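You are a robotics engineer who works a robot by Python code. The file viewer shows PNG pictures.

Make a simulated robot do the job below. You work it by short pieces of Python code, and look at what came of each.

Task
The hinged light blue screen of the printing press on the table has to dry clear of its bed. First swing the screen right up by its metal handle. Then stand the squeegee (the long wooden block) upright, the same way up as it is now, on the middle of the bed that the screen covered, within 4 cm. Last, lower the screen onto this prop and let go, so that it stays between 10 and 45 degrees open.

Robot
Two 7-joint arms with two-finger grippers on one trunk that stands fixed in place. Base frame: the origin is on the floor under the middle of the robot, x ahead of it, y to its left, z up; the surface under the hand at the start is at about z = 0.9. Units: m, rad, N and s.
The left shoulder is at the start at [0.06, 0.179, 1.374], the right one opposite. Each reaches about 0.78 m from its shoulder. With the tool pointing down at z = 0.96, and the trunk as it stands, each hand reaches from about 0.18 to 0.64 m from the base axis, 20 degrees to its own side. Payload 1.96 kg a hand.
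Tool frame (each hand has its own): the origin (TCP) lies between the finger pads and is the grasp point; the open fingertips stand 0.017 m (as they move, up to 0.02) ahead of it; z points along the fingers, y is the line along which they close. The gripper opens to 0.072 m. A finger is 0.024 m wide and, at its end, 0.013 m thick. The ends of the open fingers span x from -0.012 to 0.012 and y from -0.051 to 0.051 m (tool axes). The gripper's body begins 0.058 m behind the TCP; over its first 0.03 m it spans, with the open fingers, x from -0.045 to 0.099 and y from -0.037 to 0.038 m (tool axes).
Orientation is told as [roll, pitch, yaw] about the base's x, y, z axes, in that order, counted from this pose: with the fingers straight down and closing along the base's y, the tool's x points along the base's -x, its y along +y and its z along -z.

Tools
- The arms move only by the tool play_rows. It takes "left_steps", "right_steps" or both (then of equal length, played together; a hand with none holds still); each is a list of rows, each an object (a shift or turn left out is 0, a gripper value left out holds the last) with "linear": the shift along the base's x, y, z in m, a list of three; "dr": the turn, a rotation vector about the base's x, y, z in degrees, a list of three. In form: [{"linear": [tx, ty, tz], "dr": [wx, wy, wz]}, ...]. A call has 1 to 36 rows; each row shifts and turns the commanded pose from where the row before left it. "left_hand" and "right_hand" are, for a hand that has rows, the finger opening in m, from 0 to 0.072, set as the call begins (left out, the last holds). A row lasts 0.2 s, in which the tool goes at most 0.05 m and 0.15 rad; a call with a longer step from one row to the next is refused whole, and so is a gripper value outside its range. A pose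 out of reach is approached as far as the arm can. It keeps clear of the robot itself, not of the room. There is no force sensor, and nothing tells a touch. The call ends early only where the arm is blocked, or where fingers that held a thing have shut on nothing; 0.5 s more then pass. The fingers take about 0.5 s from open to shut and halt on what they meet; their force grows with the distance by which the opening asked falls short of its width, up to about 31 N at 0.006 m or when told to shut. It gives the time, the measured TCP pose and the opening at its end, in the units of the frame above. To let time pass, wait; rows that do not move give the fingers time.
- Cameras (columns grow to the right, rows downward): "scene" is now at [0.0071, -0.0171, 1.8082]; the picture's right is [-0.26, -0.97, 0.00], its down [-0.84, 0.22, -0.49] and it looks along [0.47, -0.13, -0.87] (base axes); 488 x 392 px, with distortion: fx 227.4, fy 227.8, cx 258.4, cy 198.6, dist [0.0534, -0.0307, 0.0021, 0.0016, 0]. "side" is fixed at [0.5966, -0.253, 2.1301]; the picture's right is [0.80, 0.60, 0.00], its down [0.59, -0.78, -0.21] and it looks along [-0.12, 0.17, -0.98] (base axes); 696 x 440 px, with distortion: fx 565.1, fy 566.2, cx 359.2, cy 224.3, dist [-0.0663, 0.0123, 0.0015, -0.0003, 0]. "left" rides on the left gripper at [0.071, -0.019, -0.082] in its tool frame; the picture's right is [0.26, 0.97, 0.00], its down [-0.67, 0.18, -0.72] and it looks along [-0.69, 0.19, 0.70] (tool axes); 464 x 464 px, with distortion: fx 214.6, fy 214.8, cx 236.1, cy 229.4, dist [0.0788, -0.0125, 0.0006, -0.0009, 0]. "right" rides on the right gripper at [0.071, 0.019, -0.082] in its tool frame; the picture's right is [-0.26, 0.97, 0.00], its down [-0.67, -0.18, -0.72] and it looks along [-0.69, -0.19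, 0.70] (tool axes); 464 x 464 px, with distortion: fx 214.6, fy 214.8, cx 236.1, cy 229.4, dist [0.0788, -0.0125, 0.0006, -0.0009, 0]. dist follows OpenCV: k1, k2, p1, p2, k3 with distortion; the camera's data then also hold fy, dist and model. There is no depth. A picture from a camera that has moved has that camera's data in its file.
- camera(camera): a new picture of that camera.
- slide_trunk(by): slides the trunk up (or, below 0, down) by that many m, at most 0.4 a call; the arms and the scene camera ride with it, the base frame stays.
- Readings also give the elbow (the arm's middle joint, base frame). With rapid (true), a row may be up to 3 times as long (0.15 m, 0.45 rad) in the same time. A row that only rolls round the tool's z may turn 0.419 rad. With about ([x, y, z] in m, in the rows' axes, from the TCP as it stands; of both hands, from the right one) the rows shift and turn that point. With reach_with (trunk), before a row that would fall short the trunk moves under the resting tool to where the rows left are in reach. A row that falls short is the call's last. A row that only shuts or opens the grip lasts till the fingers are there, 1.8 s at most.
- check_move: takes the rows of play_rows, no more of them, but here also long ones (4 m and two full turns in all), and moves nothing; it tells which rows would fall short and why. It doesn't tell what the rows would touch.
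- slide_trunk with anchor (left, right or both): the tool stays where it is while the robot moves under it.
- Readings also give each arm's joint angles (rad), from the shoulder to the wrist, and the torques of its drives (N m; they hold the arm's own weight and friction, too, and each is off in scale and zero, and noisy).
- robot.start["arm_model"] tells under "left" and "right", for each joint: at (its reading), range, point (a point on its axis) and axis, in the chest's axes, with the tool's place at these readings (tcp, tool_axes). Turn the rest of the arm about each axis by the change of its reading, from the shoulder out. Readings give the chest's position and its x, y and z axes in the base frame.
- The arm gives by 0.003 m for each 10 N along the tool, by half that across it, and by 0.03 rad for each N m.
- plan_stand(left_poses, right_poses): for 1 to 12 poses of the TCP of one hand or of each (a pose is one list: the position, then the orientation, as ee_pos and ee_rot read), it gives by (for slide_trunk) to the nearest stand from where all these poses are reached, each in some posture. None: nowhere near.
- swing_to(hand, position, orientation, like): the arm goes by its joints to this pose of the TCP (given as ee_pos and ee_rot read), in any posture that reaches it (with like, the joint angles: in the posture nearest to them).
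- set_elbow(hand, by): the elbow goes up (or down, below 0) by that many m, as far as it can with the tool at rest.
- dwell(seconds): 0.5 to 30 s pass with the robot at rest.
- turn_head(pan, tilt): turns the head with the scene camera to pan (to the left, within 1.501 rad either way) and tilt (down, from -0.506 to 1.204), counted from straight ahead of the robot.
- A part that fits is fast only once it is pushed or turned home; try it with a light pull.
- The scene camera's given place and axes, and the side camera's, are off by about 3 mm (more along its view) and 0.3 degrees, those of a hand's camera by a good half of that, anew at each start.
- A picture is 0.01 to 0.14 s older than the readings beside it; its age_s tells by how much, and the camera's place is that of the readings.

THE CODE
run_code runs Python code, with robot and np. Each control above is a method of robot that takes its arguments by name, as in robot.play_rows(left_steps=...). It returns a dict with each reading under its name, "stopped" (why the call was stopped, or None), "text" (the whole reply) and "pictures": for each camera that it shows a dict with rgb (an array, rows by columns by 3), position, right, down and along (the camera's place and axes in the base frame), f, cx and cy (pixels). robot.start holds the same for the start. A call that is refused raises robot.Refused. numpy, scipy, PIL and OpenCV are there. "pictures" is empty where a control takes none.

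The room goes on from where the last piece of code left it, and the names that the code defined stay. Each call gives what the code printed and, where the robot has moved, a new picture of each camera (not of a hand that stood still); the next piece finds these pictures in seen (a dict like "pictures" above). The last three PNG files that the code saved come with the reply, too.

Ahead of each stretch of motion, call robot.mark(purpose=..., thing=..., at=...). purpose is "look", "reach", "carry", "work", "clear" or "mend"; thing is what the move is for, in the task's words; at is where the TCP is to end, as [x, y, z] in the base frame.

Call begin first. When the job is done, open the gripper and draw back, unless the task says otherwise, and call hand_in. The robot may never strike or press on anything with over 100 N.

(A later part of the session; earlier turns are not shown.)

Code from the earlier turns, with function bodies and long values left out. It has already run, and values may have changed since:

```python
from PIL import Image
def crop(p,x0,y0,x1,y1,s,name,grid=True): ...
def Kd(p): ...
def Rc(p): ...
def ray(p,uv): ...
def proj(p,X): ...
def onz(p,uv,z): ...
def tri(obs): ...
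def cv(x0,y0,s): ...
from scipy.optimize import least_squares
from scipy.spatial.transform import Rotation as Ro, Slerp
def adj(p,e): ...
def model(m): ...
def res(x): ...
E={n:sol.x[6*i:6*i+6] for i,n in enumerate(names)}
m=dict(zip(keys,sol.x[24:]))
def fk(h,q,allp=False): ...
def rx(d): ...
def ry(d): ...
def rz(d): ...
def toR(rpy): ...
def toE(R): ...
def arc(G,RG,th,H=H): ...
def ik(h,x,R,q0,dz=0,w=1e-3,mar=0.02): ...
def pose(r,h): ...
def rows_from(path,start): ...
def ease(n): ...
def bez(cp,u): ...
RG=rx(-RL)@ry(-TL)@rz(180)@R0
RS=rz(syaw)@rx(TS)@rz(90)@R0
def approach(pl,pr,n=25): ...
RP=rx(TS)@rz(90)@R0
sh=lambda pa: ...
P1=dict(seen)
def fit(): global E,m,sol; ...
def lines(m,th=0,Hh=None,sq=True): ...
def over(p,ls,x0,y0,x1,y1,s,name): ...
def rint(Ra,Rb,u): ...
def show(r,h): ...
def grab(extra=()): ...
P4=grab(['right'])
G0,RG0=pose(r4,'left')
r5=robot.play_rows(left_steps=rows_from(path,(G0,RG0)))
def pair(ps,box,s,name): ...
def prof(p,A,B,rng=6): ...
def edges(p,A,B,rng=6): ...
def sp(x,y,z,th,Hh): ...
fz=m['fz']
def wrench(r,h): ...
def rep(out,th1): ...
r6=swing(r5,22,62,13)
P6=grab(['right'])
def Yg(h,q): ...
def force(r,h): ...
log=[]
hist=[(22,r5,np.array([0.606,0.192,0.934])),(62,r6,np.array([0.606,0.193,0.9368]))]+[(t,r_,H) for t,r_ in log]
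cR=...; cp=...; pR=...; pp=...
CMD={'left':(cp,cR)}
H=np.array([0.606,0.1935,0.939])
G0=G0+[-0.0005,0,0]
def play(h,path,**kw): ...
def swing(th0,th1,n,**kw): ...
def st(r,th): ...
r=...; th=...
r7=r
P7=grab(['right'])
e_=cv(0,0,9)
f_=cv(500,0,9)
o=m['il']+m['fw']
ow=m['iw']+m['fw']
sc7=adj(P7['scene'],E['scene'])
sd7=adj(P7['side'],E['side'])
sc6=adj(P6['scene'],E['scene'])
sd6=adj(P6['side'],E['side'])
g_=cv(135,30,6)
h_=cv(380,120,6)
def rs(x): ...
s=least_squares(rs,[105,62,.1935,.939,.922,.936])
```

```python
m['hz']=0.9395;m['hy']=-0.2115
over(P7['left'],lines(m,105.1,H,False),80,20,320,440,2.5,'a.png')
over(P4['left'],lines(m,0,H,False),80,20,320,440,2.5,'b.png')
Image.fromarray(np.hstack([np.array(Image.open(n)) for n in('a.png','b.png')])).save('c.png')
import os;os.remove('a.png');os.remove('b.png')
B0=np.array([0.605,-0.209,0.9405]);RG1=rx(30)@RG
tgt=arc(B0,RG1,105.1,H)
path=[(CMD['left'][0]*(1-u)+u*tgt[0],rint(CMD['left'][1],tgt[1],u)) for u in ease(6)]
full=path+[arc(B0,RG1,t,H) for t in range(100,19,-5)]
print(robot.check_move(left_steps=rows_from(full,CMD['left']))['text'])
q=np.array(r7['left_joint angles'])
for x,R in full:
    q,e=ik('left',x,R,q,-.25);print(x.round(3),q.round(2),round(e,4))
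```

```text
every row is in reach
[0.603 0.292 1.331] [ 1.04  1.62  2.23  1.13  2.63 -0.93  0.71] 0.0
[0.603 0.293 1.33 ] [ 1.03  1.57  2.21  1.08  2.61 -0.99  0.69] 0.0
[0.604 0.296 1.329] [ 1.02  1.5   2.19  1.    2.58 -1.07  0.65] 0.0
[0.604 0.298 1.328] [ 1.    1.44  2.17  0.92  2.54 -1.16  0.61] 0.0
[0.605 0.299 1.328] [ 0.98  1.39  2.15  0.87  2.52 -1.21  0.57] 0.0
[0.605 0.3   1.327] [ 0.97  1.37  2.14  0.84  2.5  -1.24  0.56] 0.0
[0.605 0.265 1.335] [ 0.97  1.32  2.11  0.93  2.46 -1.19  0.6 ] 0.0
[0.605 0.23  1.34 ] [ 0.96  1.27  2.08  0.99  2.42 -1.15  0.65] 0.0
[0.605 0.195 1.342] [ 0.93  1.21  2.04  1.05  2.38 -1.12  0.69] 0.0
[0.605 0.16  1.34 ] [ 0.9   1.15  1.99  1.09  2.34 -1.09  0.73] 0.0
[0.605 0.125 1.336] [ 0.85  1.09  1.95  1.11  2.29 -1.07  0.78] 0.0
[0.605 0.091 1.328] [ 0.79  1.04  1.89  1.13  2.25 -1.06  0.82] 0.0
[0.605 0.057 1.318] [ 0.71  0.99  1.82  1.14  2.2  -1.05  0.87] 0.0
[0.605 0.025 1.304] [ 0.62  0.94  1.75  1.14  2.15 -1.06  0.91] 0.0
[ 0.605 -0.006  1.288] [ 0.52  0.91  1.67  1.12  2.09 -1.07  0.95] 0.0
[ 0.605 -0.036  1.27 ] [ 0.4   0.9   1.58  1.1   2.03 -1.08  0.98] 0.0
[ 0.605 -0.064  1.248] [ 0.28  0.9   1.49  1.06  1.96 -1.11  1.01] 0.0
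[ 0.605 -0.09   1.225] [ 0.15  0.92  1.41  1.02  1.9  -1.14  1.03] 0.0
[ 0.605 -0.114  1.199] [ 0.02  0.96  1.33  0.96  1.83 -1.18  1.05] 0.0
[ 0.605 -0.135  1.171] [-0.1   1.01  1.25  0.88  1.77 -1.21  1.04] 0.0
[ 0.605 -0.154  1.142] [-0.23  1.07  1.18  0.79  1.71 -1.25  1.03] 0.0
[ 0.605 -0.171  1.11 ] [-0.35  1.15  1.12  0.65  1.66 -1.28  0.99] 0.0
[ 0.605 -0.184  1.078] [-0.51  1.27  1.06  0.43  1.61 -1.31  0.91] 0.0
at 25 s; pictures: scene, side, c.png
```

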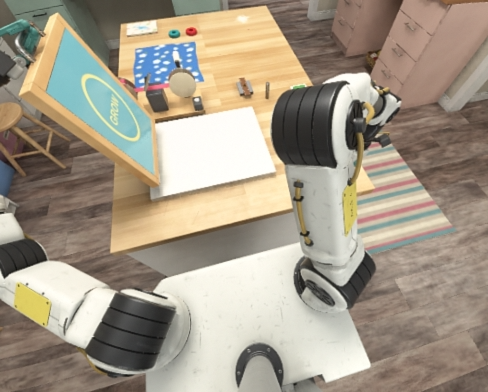

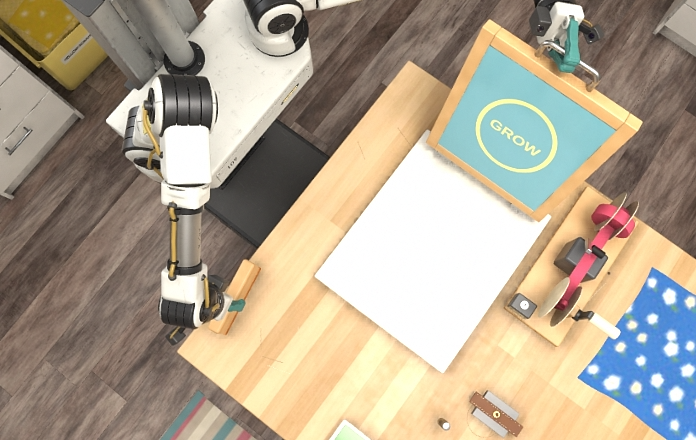

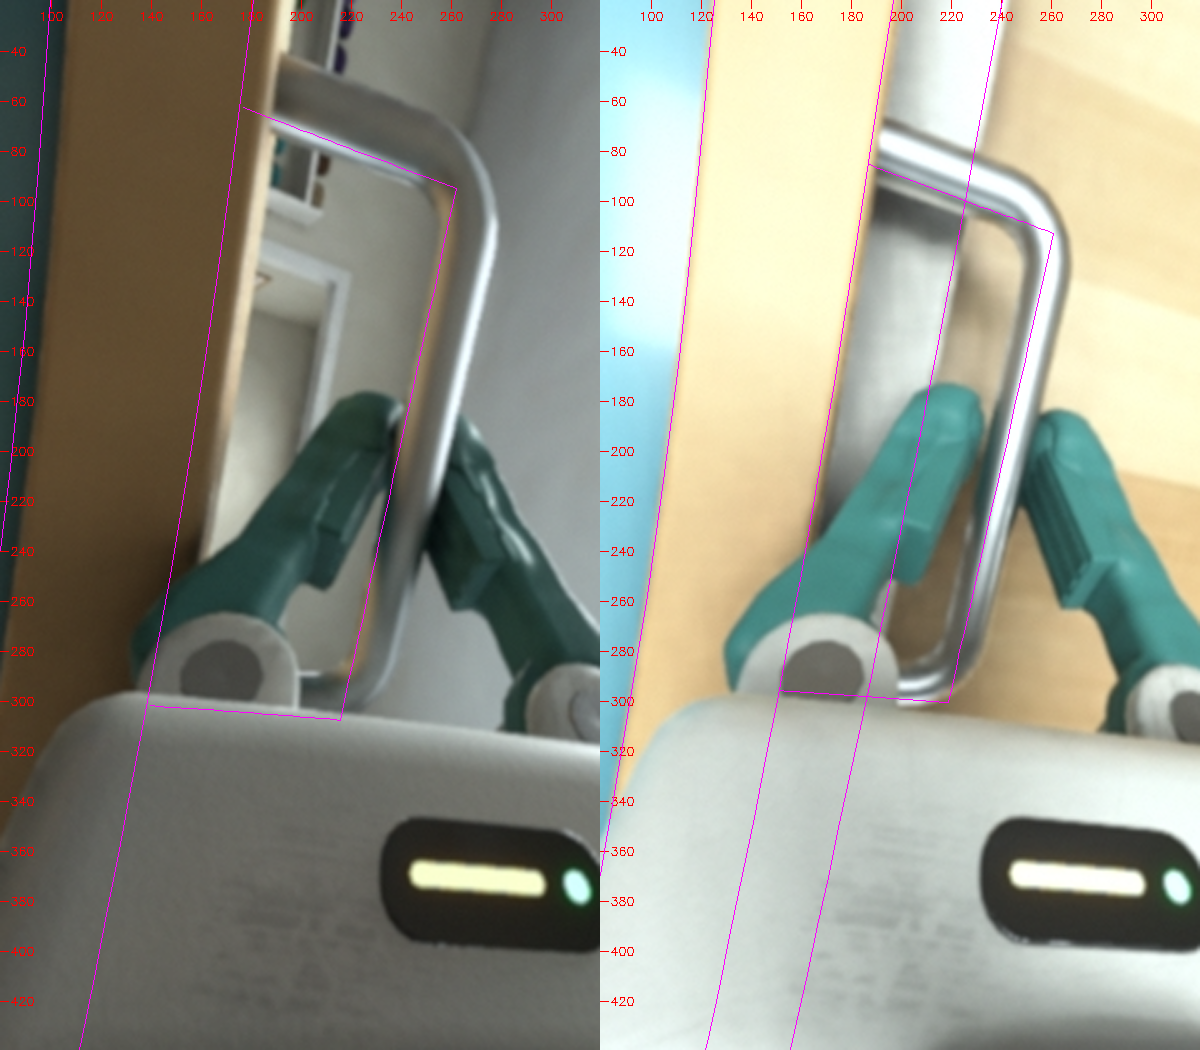

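```python
H=np.array([0.606,0.1965,0.9368])
s=least_squares(lambda x:rs([x[0],x[1],H[1],H[2],x[2],x[3]]),[105,62,.922,.936]);print(s.x)
thS=s.x[0]-0.1
RG1=rx(28)@RG
tgt=arc(B0,RG1,thS,H);print(tgt[0])
path=[(CMD['left'][0]*(1-u)+u*tgt[0],rint(CMD['left'][1],tgt[1],u)) for u in ease(6)]
robot.mark(purpose="mend",thing="metal handle of the screen",at=[float(v) for v in tgt[0]])
r8=play('left',path,left_hand=0.018);show(r8,'left');print(force(r8,'left')[0])
```

```text
[104.90175702  62.17281989   0.9200126    0.93857229]
[0.605      0.30367249 1.32789845]
None {'ee_pos': [0.6056, 0.3012, 1.3286], 'ee_rot': [1.458, 0.081, -2.519], 'opening': 0.0181, 'joint angles': [0.979, 1.388, 2.157, 0.857, 2.508, -1.229, 0.569], 'joint torques': [-0.8, -13.43, 6.74, 0.9, 0.86, 0.84, 0.04], 'elbow': [0.2295, 0.38, 1.1924]} [0.0023, 0.0005, 1.1236]
[ 2.2181715  -0.01292127  1.64088771]
at 28 s; pictures: scene, left, side
```

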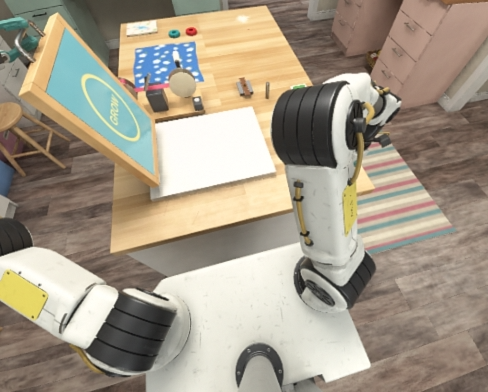

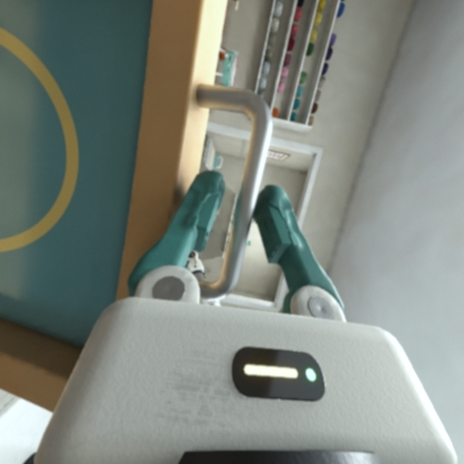

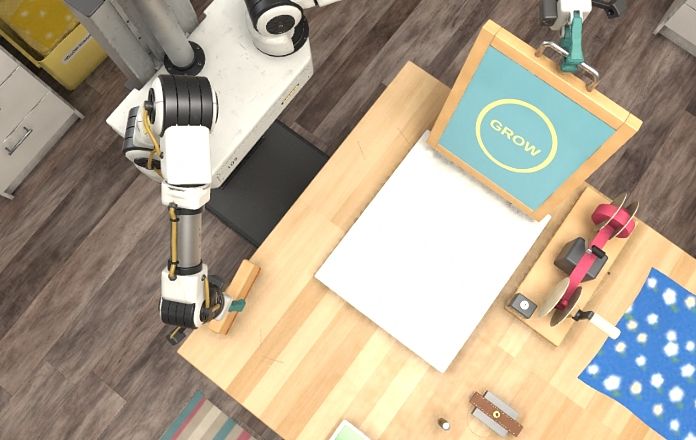

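```python
P8=grab(['right'])
R8=adj(P8['right'],E['right'])
yb=m['cy']+m['b0']
for xa,xb in((0.47,0.51),(0.52,0.58),(0.6,0.68)):
    A=np.array([xa,yb,0.91]);B=np.array([xb,yb,0.91])
    ed,n=edges(P8['right'],A,B,10);c0=proj(R8,(A+B)/2)[0]
    zs=[]
    for t,g in ed:
        o_,v_=ray(R8,c0+t*n);zs.append(((o_+v_*(yb-o_[1])/v_[1])[2].round(4),g))
    print(zs)
print('table corner',tri([(R8,(260.5,305.5)),(adj(P8['side'],E['side']),(409.5,60.8)),(adj(P8['scene'],E['scene']),(109.5,251))]))
crop(P8['right'],140,0,340,260,4,'a.png')
over(P1['side'],lines(m),190,245,280,350,8,'b.png')
pair([P7['side'],P8['side']],(590,90,650,150),8,'c.png')
```

```text
[(np.float64(0.8985), np.float64(2.4)), (np.float64(0.9028), np.float64(2.8)), (np.float64(0.9205), np.float64(8.2))]
[(np.float64(0.8982), np.float64(2.6)), (np.float64(0.9029), np.float64(2.2)), (np.float64(0.9206), np.float64(8.2))]
[(np.float64(0.8999), np.float64(2.5)), (np.float64(0.9032), np.float64(2.3)), (np.float64(0.9146), np.float64(2.0)), (np.float64(0.9206), np.float64(6.4))]
table corner (array([0.3013, 0.3476, 0.8996]), [[-0.9, 0.2], [-0.4, -0.5], [0.4, 0.6]])
at 28 s; pictures: a.png, b.png, c.png
```

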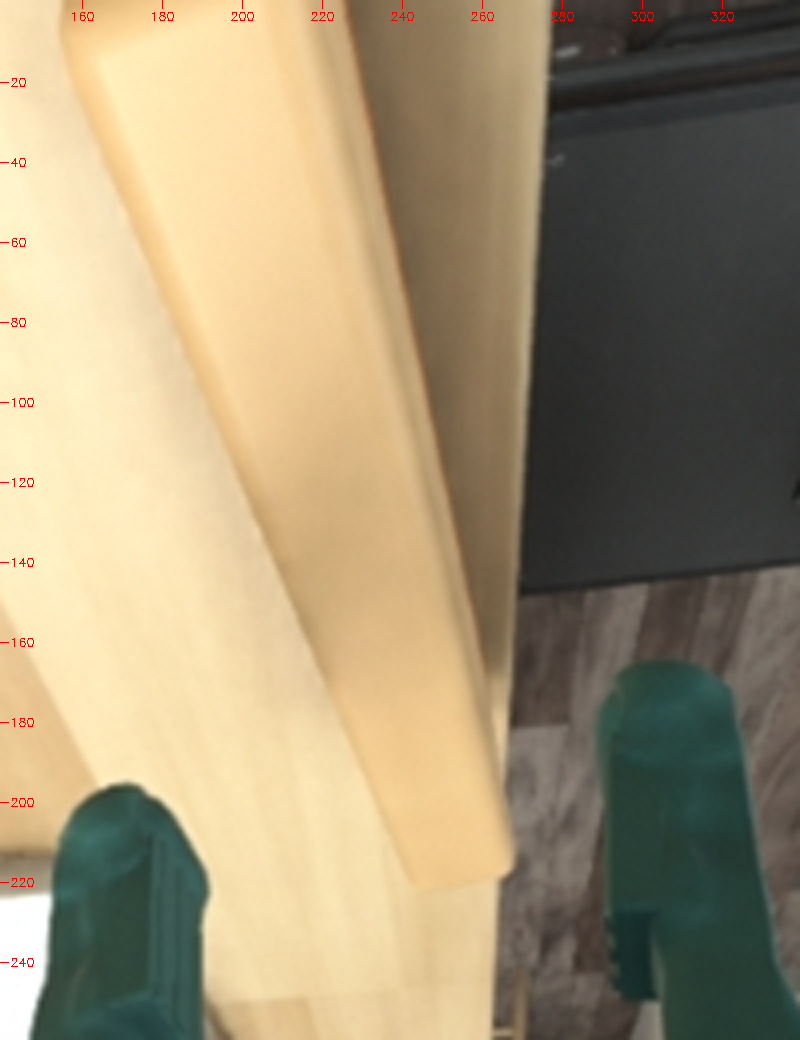

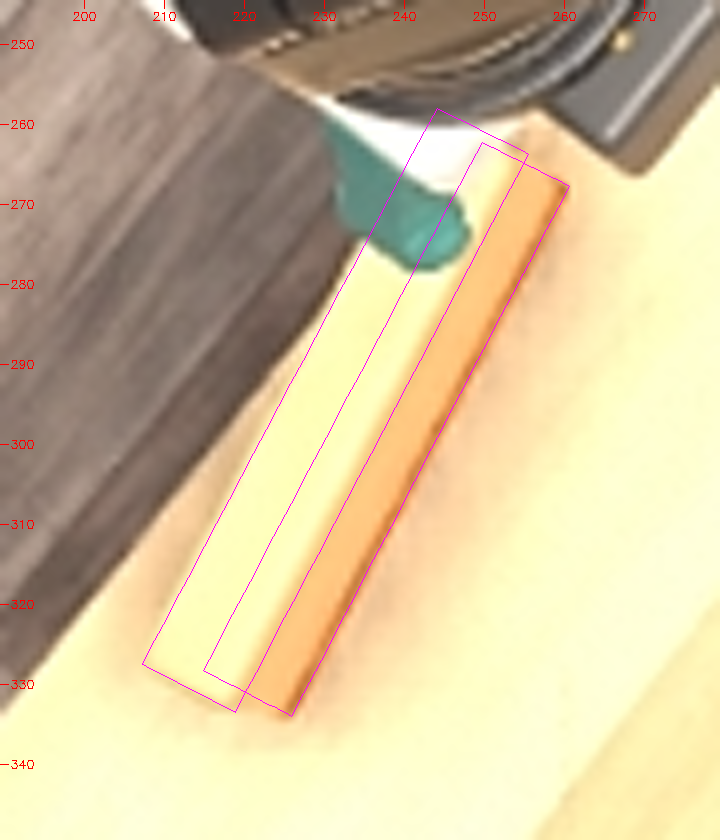

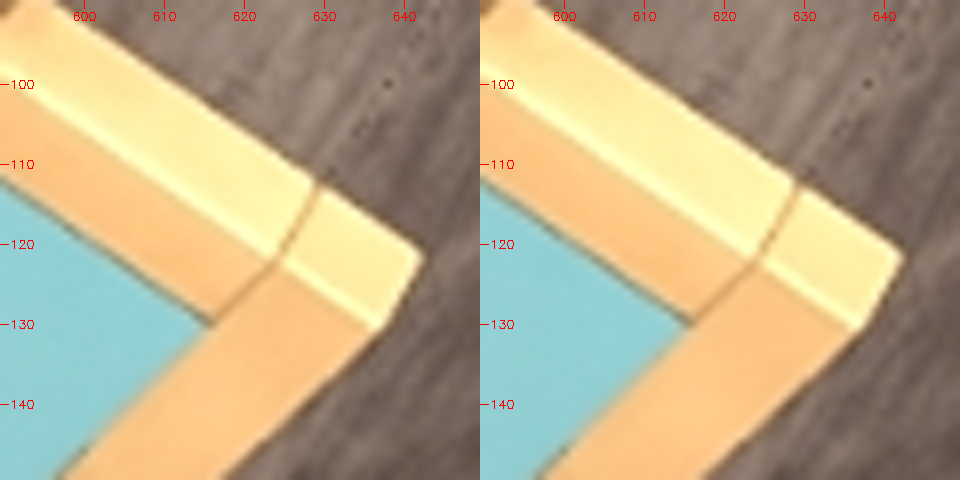

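```python
CMD['right']=pose(r8,'right')
SQ=np.array([0.3345,-0.3305,0.959])
p0,Ra=CMD['right']
path=[(p0*(1-u)+u*SQ,rint(Ra,RS,u)) for u in ease(6)]
robot.mark(purpose="reach",thing="squeegee",at=[float(v) for v in SQ])
r9=play('right',path);show(r9,'right')
if r9['stopped'] is None and np.linalg.norm(pose(r9,'right')[0]-SQ)<0.004:
    r10=play('right',[CMD['right']],right_hand=0.0);show(r10,'right')
```

```text
None {'ee_pos': [0.334, -0.3323, 0.956], 'ee_rot': [0.001, -0.178, 1.752], 'opening': 0.0579, 'joint angles': [-0.403, 0.621, -1.121, 2.171, -2.321, -1.014, 0.15], 'joint torques': [-0.45, -6.57, -5.52, -3.15, 0.05, -0.31, -0.02], 'elbow': [0.2284, -0.139, 1.3347]} [0.0021, -0.0001, 1.123]
None {'ee_pos': [0.3337, -0.3324, 0.9582], 'ee_rot': [0.003, -0.173, 1.756], 'opening': 0.0279, 'joint angles': [-0.41, 0.618, -1.124, 2.173, -2.327, -1.012, 0.15], 'joint torques': [-0.51, -6.89, -4.68, -2.57, 0.17, -0.37, -0.06], 'elbow': [0.2273, -0.1389, 1.3352]} [0.002, -0.0001, 1.1231]
at 31 s; pictures: scene, right, side
```

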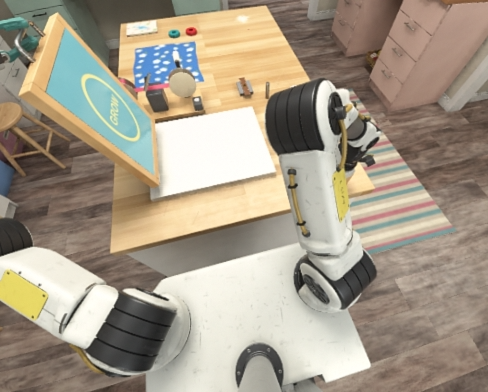

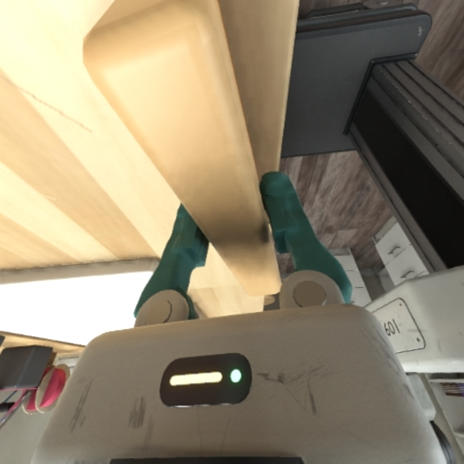

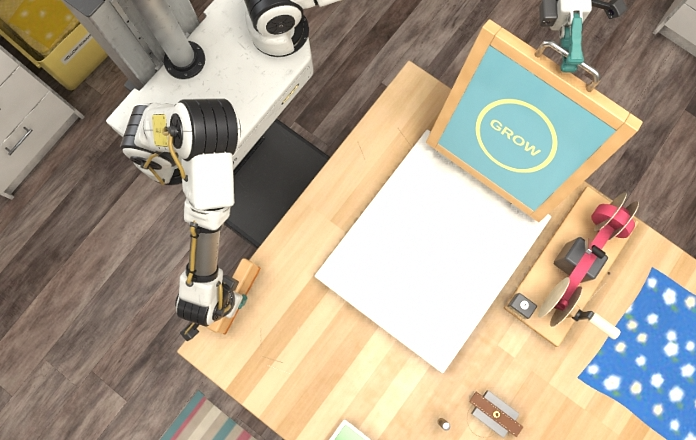

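```python
P10=grab()
PL=np.array([0.608,0.003,SQ[2]+0.018])
def bezpath(cp,n):
    us=np.linspace(0,1,400);X=np.array([bez(cp,u) for u in us]);s=np.r_[0,np.cumsum(np.linalg.norm(np.diff(X,axis=0),axis=1))];s/=s[-1]
    return [(bez(cp,np.interp(e,s,us)),e) for e in ease(n)]
path=[(x,rint(RS,RP,e)) for x,e in bezpath([SQ,SQ+[0,0,.10],PL+[0,0,.08],PL+[0,0,.012]],17)]
print(np.array([x for x,_ in path]).round(3))
ck=robot.check_move(right_steps=rows_from(path+[(PL,RP)],CMD['right']))['text'];print(ck)
if ck.startswith('every'):
    robot.mark(purpose="carry",thing="squeegee",at=[float(v) for v in PL])
    r11=play('right',path);show(r11,'right')
```

```text
[[ 0.336 -0.329  0.969]
 [ 0.343 -0.32   0.987]
 [ 0.359 -0.3    1.004]
 [ 0.378 -0.277  1.016]
 [ 0.397 -0.254  1.024]
 [ 0.417 -0.23   1.029]
 [ 0.437 -0.205  1.033]
 [ 0.457 -0.181  1.036]
 [ 0.477 -0.157  1.037]
 [ 0.497 -0.132  1.037]
 [ 0.517 -0.108  1.036]
 [ 0.537 -0.083  1.034]
 [ 0.557 -0.059  1.029]
 [ 0.577 -0.035  1.023]
 [ 0.596 -0.012  1.012]
 [ 0.606  0.     0.999]
 [ 0.608  0.003  0.989]]
every row is in reach
None {'ee_pos': [0.608, -0.0005, 0.9868], 'ee_rot': [-0.002, -0.173, 1.577], 'opening': 0.0279, 'joint angles': [-0.597, 1.218, -0.944, 0.78, -2.087, -1.428, 1.524], 'joint torques': [-0.3, -15.58, -6.51, -3.71, 0.19, -0.15, 0.07], 'elbow': [0.2908, -0.0551, 1.1952]} [0.0037, 0.0003, 1.1228]
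at 36 s; pictures: scene, right, side
```

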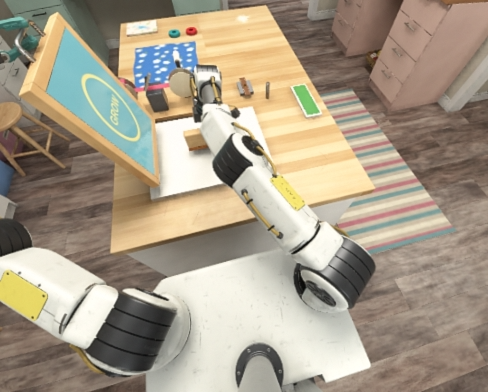

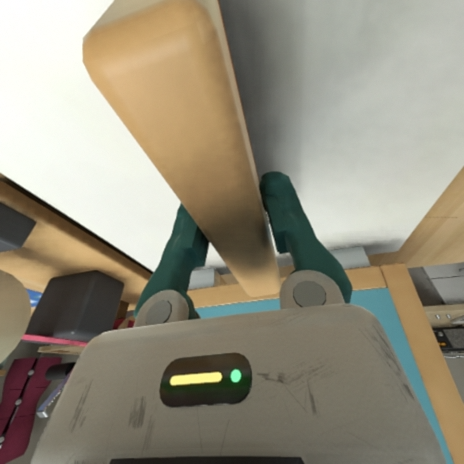

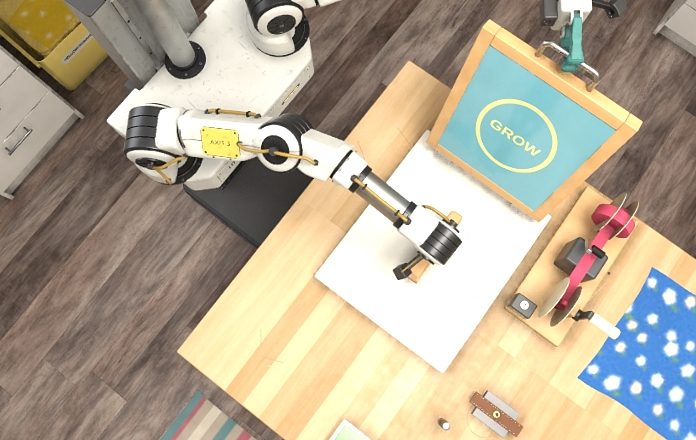

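```python
PL=np.array([0.608,0.0045,SQ[2]+0.0172])
p0=CMD['right'][0]
robot.mark(purpose="carry",thing="squeegee",at=[float(v) for v in PL])
r12=play('right',[(p0*(1-u)+u*PL,RP) for u in (0.45,0.8,1)]);show(r12,'right')
print(force(r11,'right')[0],force(r12,'right')[0])
Q={k:robot.camera(camera=k)['pictures'][k] for k in('scene','side')}
for k in Q:Q[k]['name']=k
m2=dict(m);m2.update(sx=0.608,sy=0.004,syaw=0,sz=0.989,tz=0.919)
over(Q['scene'],lines(m2,105,H),170,110,230,170,12,'a.png')
over(Q['side'],lines(m2,105,H),385,195,485,300,8,'b.png')
```

```text
None {'ee_pos': [0.6096, 0.0029, 0.9783], 'ee_rot': [-0.002, -0.173, 1.577], 'opening': 0.0279, 'joint angles': [-0.595, 1.239, -0.939, 0.771, -2.08, -1.414, 1.527], 'joint torques': [-0.16, -13.03, -4.94, -2.81, 0.09, -0.1, 0.05], 'elbow': [0.2914, -0.0566, 1.1934]} [0.0017, 0.002, 1.1245]
[-0.75944466 -1.14178113  1.88295133] [-0.46696914 -0.63720393 -3.28326912]
at 37 s; pictures: scene, right, side, a.png, b.png
```

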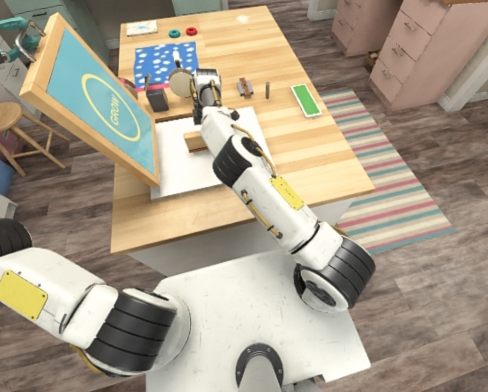

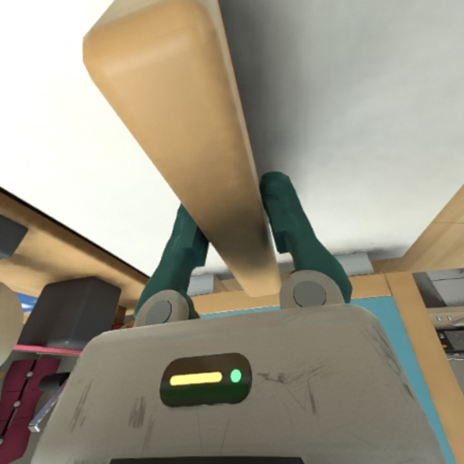

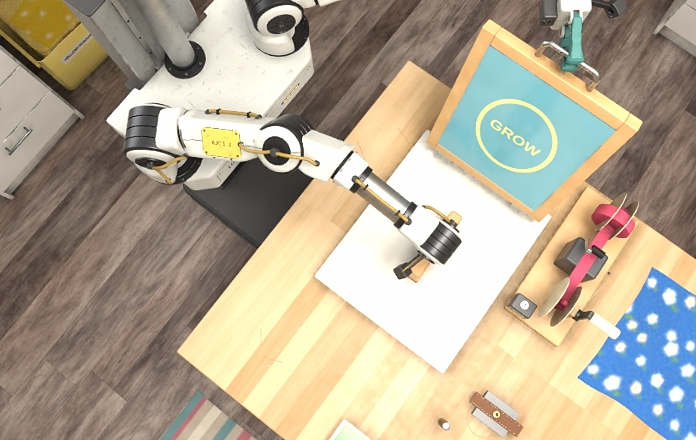

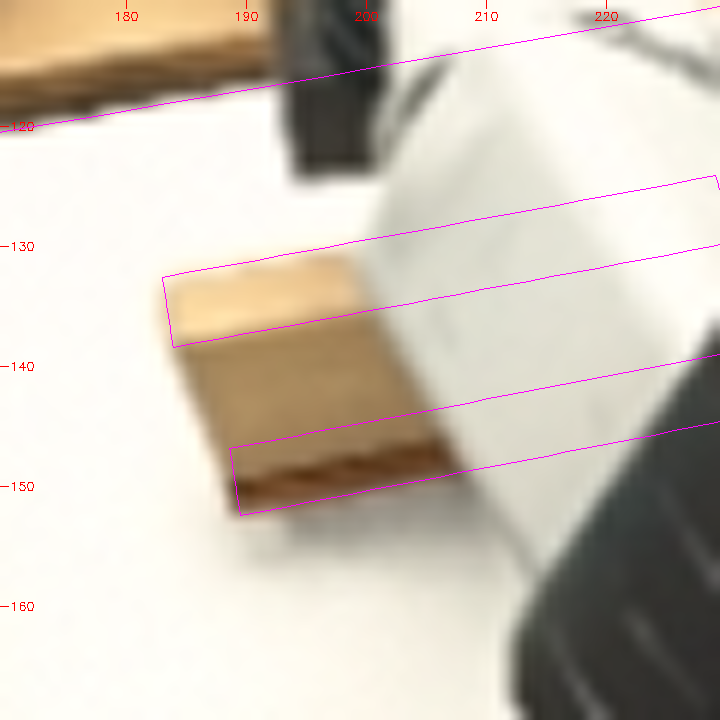

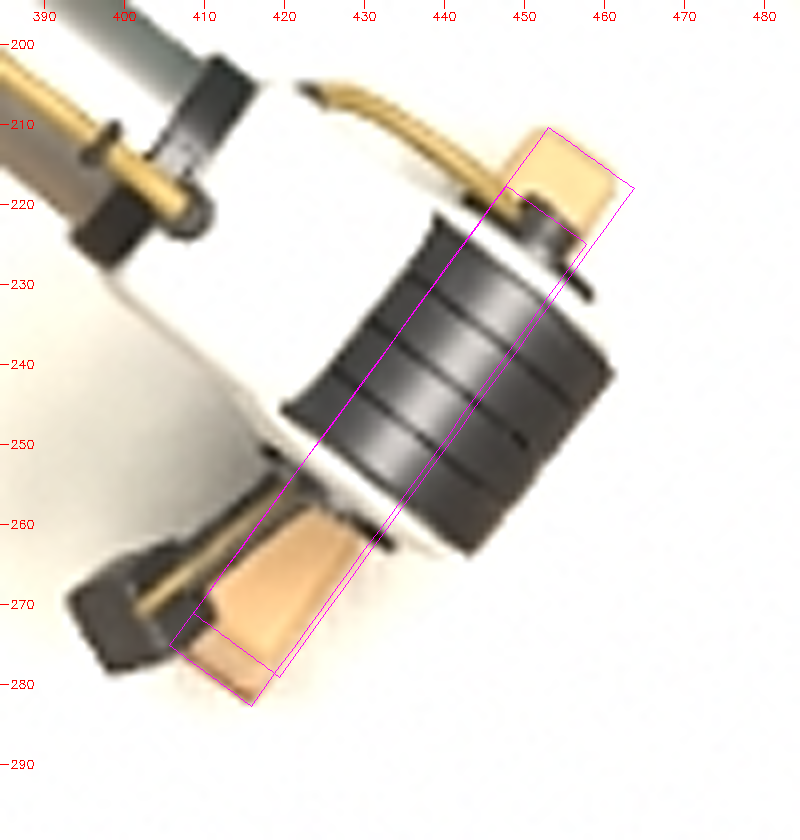

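```python
PK=np.array([0.37,-0.33,1.05])
path=[(PL,RP)]*2+[(x,RP) for x,e in bezpath([PL,PL+[0,-.005,.07],PL+[0,-.04,.12],[.47,-.21,1.06],PK],15)]
print(np.array([x for x,_ in path]).round(3))
ck=robot.check_move(right_steps=rows_from(path,CMD['right']))['text'];print(ck)
if ck.startswith('every'):
    robot.mark(purpose="clear",thing="squeegee",at=[float(v) for v in PK])
    r13=play('right',path[:1],right_hand=0.072);show(r13,'right')
    r14=play('right',path[2:]);show(r14,'right');show(r14,'left')
```

```text
[[ 0.608  0.004  0.976]
 [ 0.608  0.004  0.976]
 [ 0.608  0.003  0.988]
 [ 0.607 -0.002  1.011]
 [ 0.599 -0.021  1.039]
 [ 0.583 -0.049  1.055]
 [ 0.564 -0.078  1.063]
 [ 0.544 -0.107  1.066]
 [ 0.524 -0.136  1.067]
 [ 0.502 -0.164  1.066]
 [ 0.481 -0.192  1.064]
 [ 0.459 -0.22   1.062]
 [ 0.437 -0.248  1.059]
 [ 0.415 -0.275  1.056]
 [ 0.393 -0.303  1.053]
 [ 0.378 -0.321  1.051]
 [ 0.37  -0.33   1.05 ]]
every row is in reach
None {'ee_pos': [0.6087, 0.0036, 0.9749], 'ee_rot': [0.004, -0.172, 1.574], 'opening': 0.0719, 'joint angles': [-0.592, 1.246, -0.937, 0.763, -2.08, -1.417, 1.531], 'joint torques': [-0.53, -15.11, -5.87, -3.25, 0.18, -0.06, -0.04], 'elbow': [0.2962, -0.0539, 1.1909]} [0.0022, 0.0021, 1.123]
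None {'ee_pos': [0.3706, -0.3316, 1.0478], 'ee_rot': [0.001, -0.174, 1.573], 'opening': 0.0719, 'joint angles': [-0.576, 0.531, -1.33, 1.988, -2.456, -1.241, 0.515], 'joint torques': [-0.35, -5.66, -5.64, -4.16, 0.12, -0.23, 0.01], 'elbow': [0.1967, -0.1286, 1.3529]} [0.0021, 0.0009, 1.1241]
None {'ee_pos': [0.6046, 0.3012, 1.3273], 'ee_rot': [1.458, 0.081, -2.519], 'opening': 0.0181, 'joint angles': [0.981, 1.389, 2.157, 0.86, 2.508, -1.227, 0.569], 'joint torques': [-1.02, -13.9, 6.7, 0.71, 0.9, 0.72, -0.01], 'elbow': [0.2297, 0.3812, 1.1912]} [0.0021, 0.0009, 1.1241]
at 42 s; pictures: scene, right, side
```

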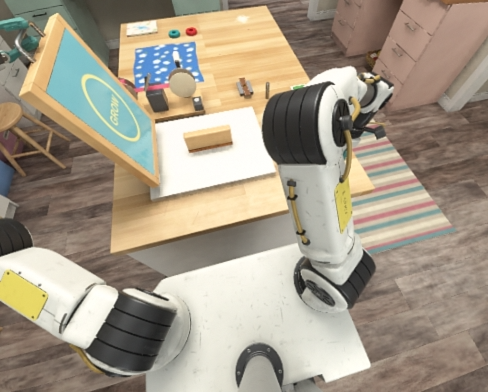

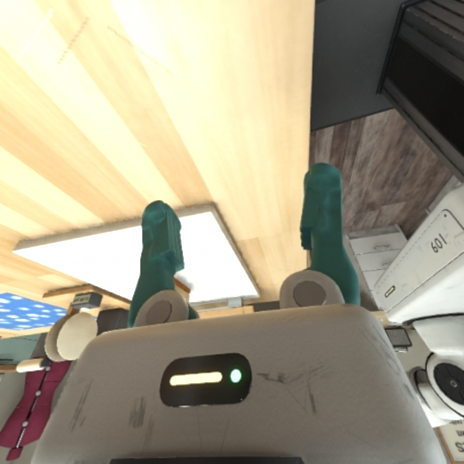

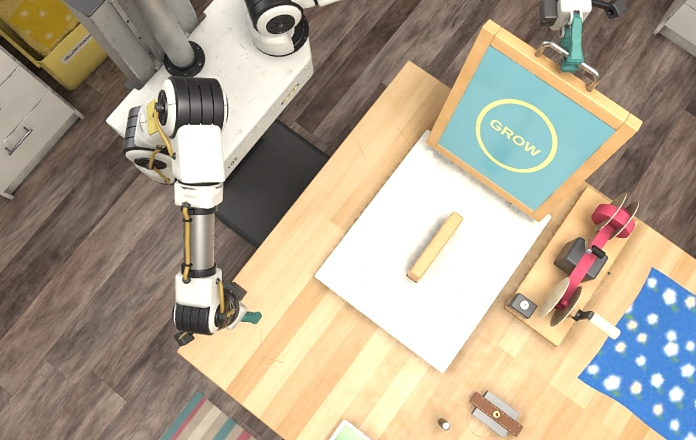

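```python
P14=grab(['left'])
m2.update(sx=0.606,sy=0.004)
over(P14['scene'],lines(m2,105,H),170,110,250,170,12,'a.png')
over(P14['side'],lines(m2,105,H),385,195,485,300,8,'b.png')
over(P14['left'],lines(m2,104.9,H,False),120,60,320,320,4,'c.png')
from scipy.optimize import brentq
for zb in(0.920,0.924):
  for zt in(0.988,0.991):
    print(zb,zt,brentq(lambda t:(rx(t)@(np.array([.6,0.004+0.079,zt])-H)+H)[2]-zb,5,60))
```

```text
0.92 0.988 32.03446935099005
0.92 0.991 33.2019305022621
0.924 0.988 30.180619170585462
0.924 0.991 31.366965288980303
at 42 s; pictures: a.png, b.png, c.png
```

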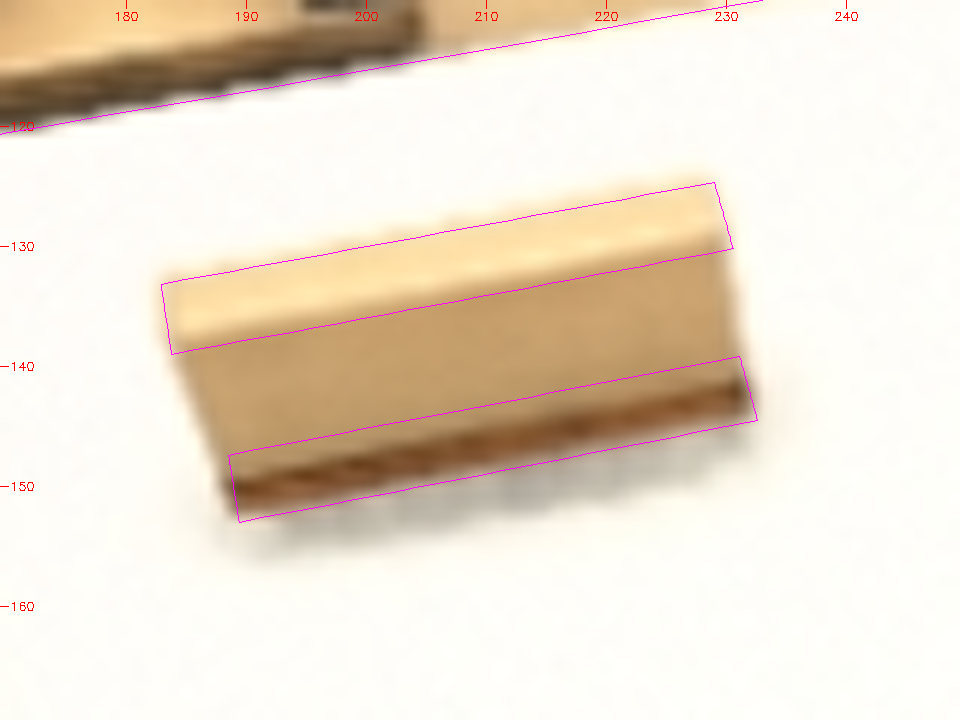

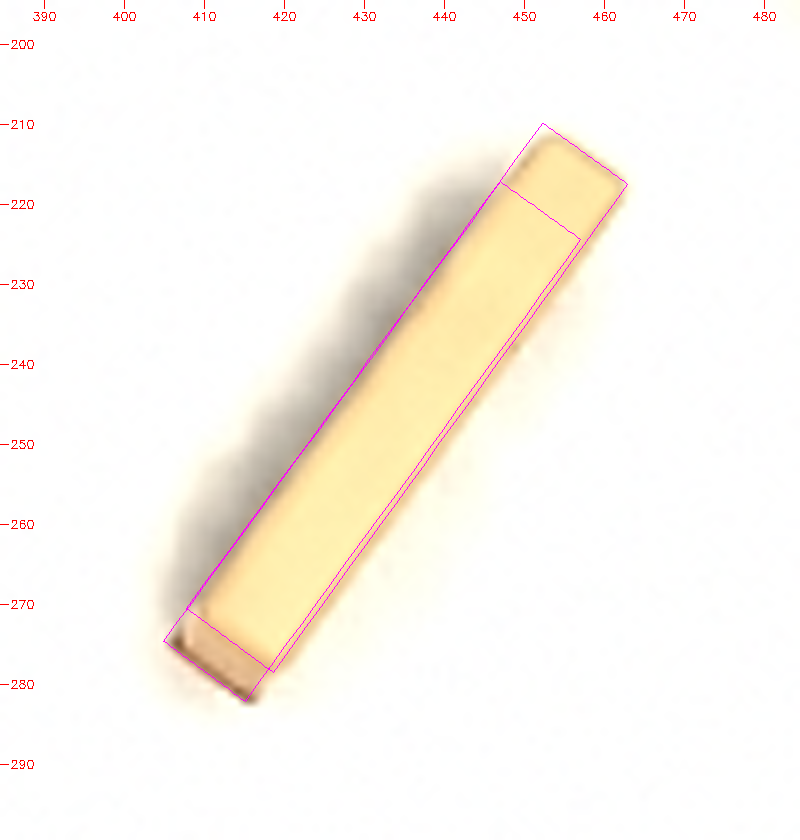

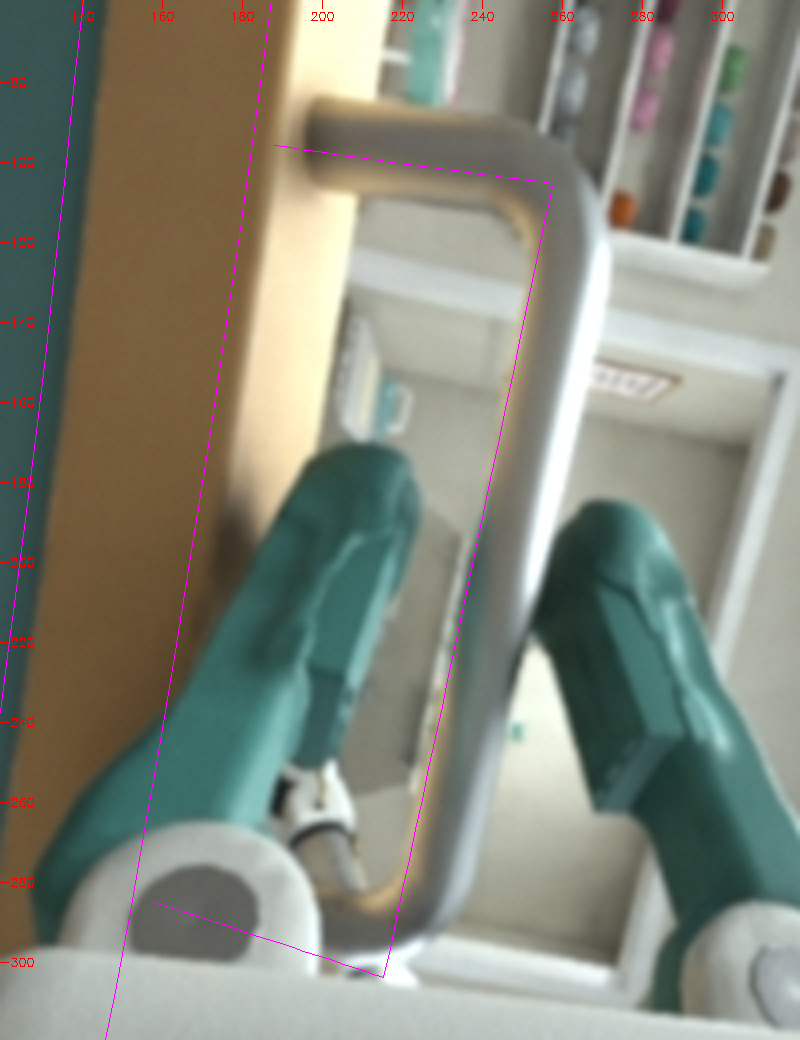

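```python
CMD['left']=((pose(r8,'left')[0]+pose(r14,'left')[0])/2*0.7+0.3*CMD['left'][0],CMD['left'][1])
def hp(t): return arc(B0+[0,-0.0015*np.clip((t-45)/60,0,1)-0.0003,0],RG1,t,H)
t0=thS-0.25
n=26;v=np.minimum(1,np.minimum((np.arange(n)+1)/7,(n-np.arange(n))/5));us=np.cumsum(v)/v.sum()
path=[hp(t0+(34.5-t0)*u) for u in us]
ck=robot.check_move(left_steps=rows_from([hp(t0)]+path+[hp(30)],CMD['left']))['text'];print(ck,hp(t0)[0]-CMD['left'][0])
def st2(r,t):
    F=rx(t)@force(r,'left')[0]*[1,-1,1];d=rx(t)@(pose(r,'left')[0]-hp(t)[0])*[1e3,-1e3,1e3]
    print('>>',round(t,1),r['stopped'],'F',F.round(1),'dev',d.round(1),r['left_opening'],r['time']);return F,d
if ck.startswith('every'):
    robot.mark(purpose="work",thing="screen, lowered by its metal handle onto the squeegee",at=[float(v) for v in hp(32)[0]])
    r15=play('left',[CMD['left']],left_hand=0.0);st2(r15,t0)
    if r15['stopped'] is None:
        r16=play('left',path);st2(r16,34.5);show(r16,'left')
```

```text
every row is in reach [-7.00000000e-05  4.72685094e-04  2.15922900e-03]
>> 104.6 None F [2.2 3.1 5.7] dev [ 1.5 -3.9 -4.6] 0.0033 42.8
>> 34.5 stopped in row 19 (left hand): the held thing left the tool; the commanded pose is now the measured one F [-0.3 10.5  4.3] dev [  1.6 -25.2 130.4] 0.0 47.7
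stopped in row 19 (left hand): the held thing left the tool; the commanded pose is now the measured one {'ee_pos': [0.6066, -0.0412, 1.2629], 'ee_rot': [0.644, 0.524, -2.777], 'opening': 0.0, 'joint angles': [0.414, 0.906, 1.583, 1.138, 2.019, -1.051, 1.023], 'joint torques': [-3.97, -14.82, 10.75, -4.59, 0.24, 2.33, 0.0], 'elbow': [0.2709, 0.2291, 1.2924]} [0.0033, 0.0007, 1.1232]
at 48 s; pictures: scene, left, side
```

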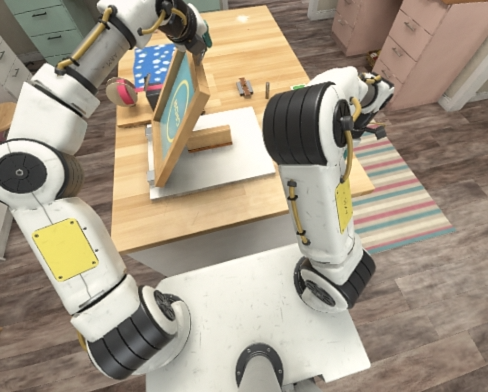

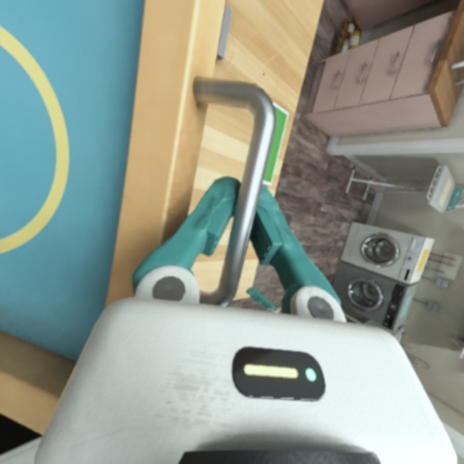

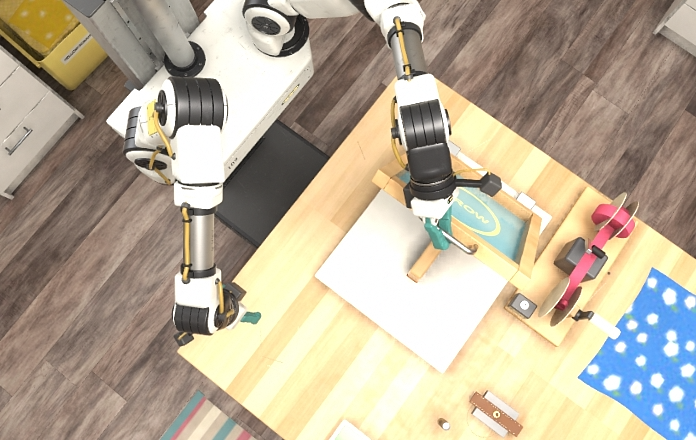

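```python
P16=grab()
rr=robot.camera(camera='left');print([k for k in rr]); 
if 'left_ee_pos' in rr: show(rr,'left')
def polar(p):
    d=p-H;return np.hypot(d[1],d[2]),np.degrees(np.arctan2(d[2],-d[1]))-np.degrees(np.arctan2(B0[2]-H[2],H[1]-B0[1]))
for r_ in(r15,r16)+((rr,) if 'left_ee_pos' in rr else ()):
    R_,t=polar(pose(r_,'left')[0]);F,e=force(r_,'left');print(R_,t,(rx(t)@F*[1,-1,1]).round(1),e,Ro.from_matrix(pose(r_,'left')[1]@hp(t)[1].T).as_rotvec(degrees=True))
over(P16['scene'],lines(m2,54,H),135,20,255,205,6,'a.png')
over(P16['side'],lines(m2,54,H),365,130,560,300,6,'b.png')
pair([P14['left'],P16['left']],(140,50,310,320),4,'c.png')
```

```text
['stopped', 'text', 'taken', 'pictures']
0.4034188146331303 103.90270616619395 [2.2 3.  5.7] [-0.78 -0.6   0.51 -1.37 -0.4  -0.39  0.05] [-0.97370724  0.08556865 -0.50748557]
0.40353748276956874 53.38825436855792 [-0.3 11.3  0.7] [-0.52 -0.15  0.02  0.03 -0.47 -0.2  -0.  ] [-0.93361581  0.12383258  0.22544276]
at 48 s; pictures: a.png, b.png, c.png
```

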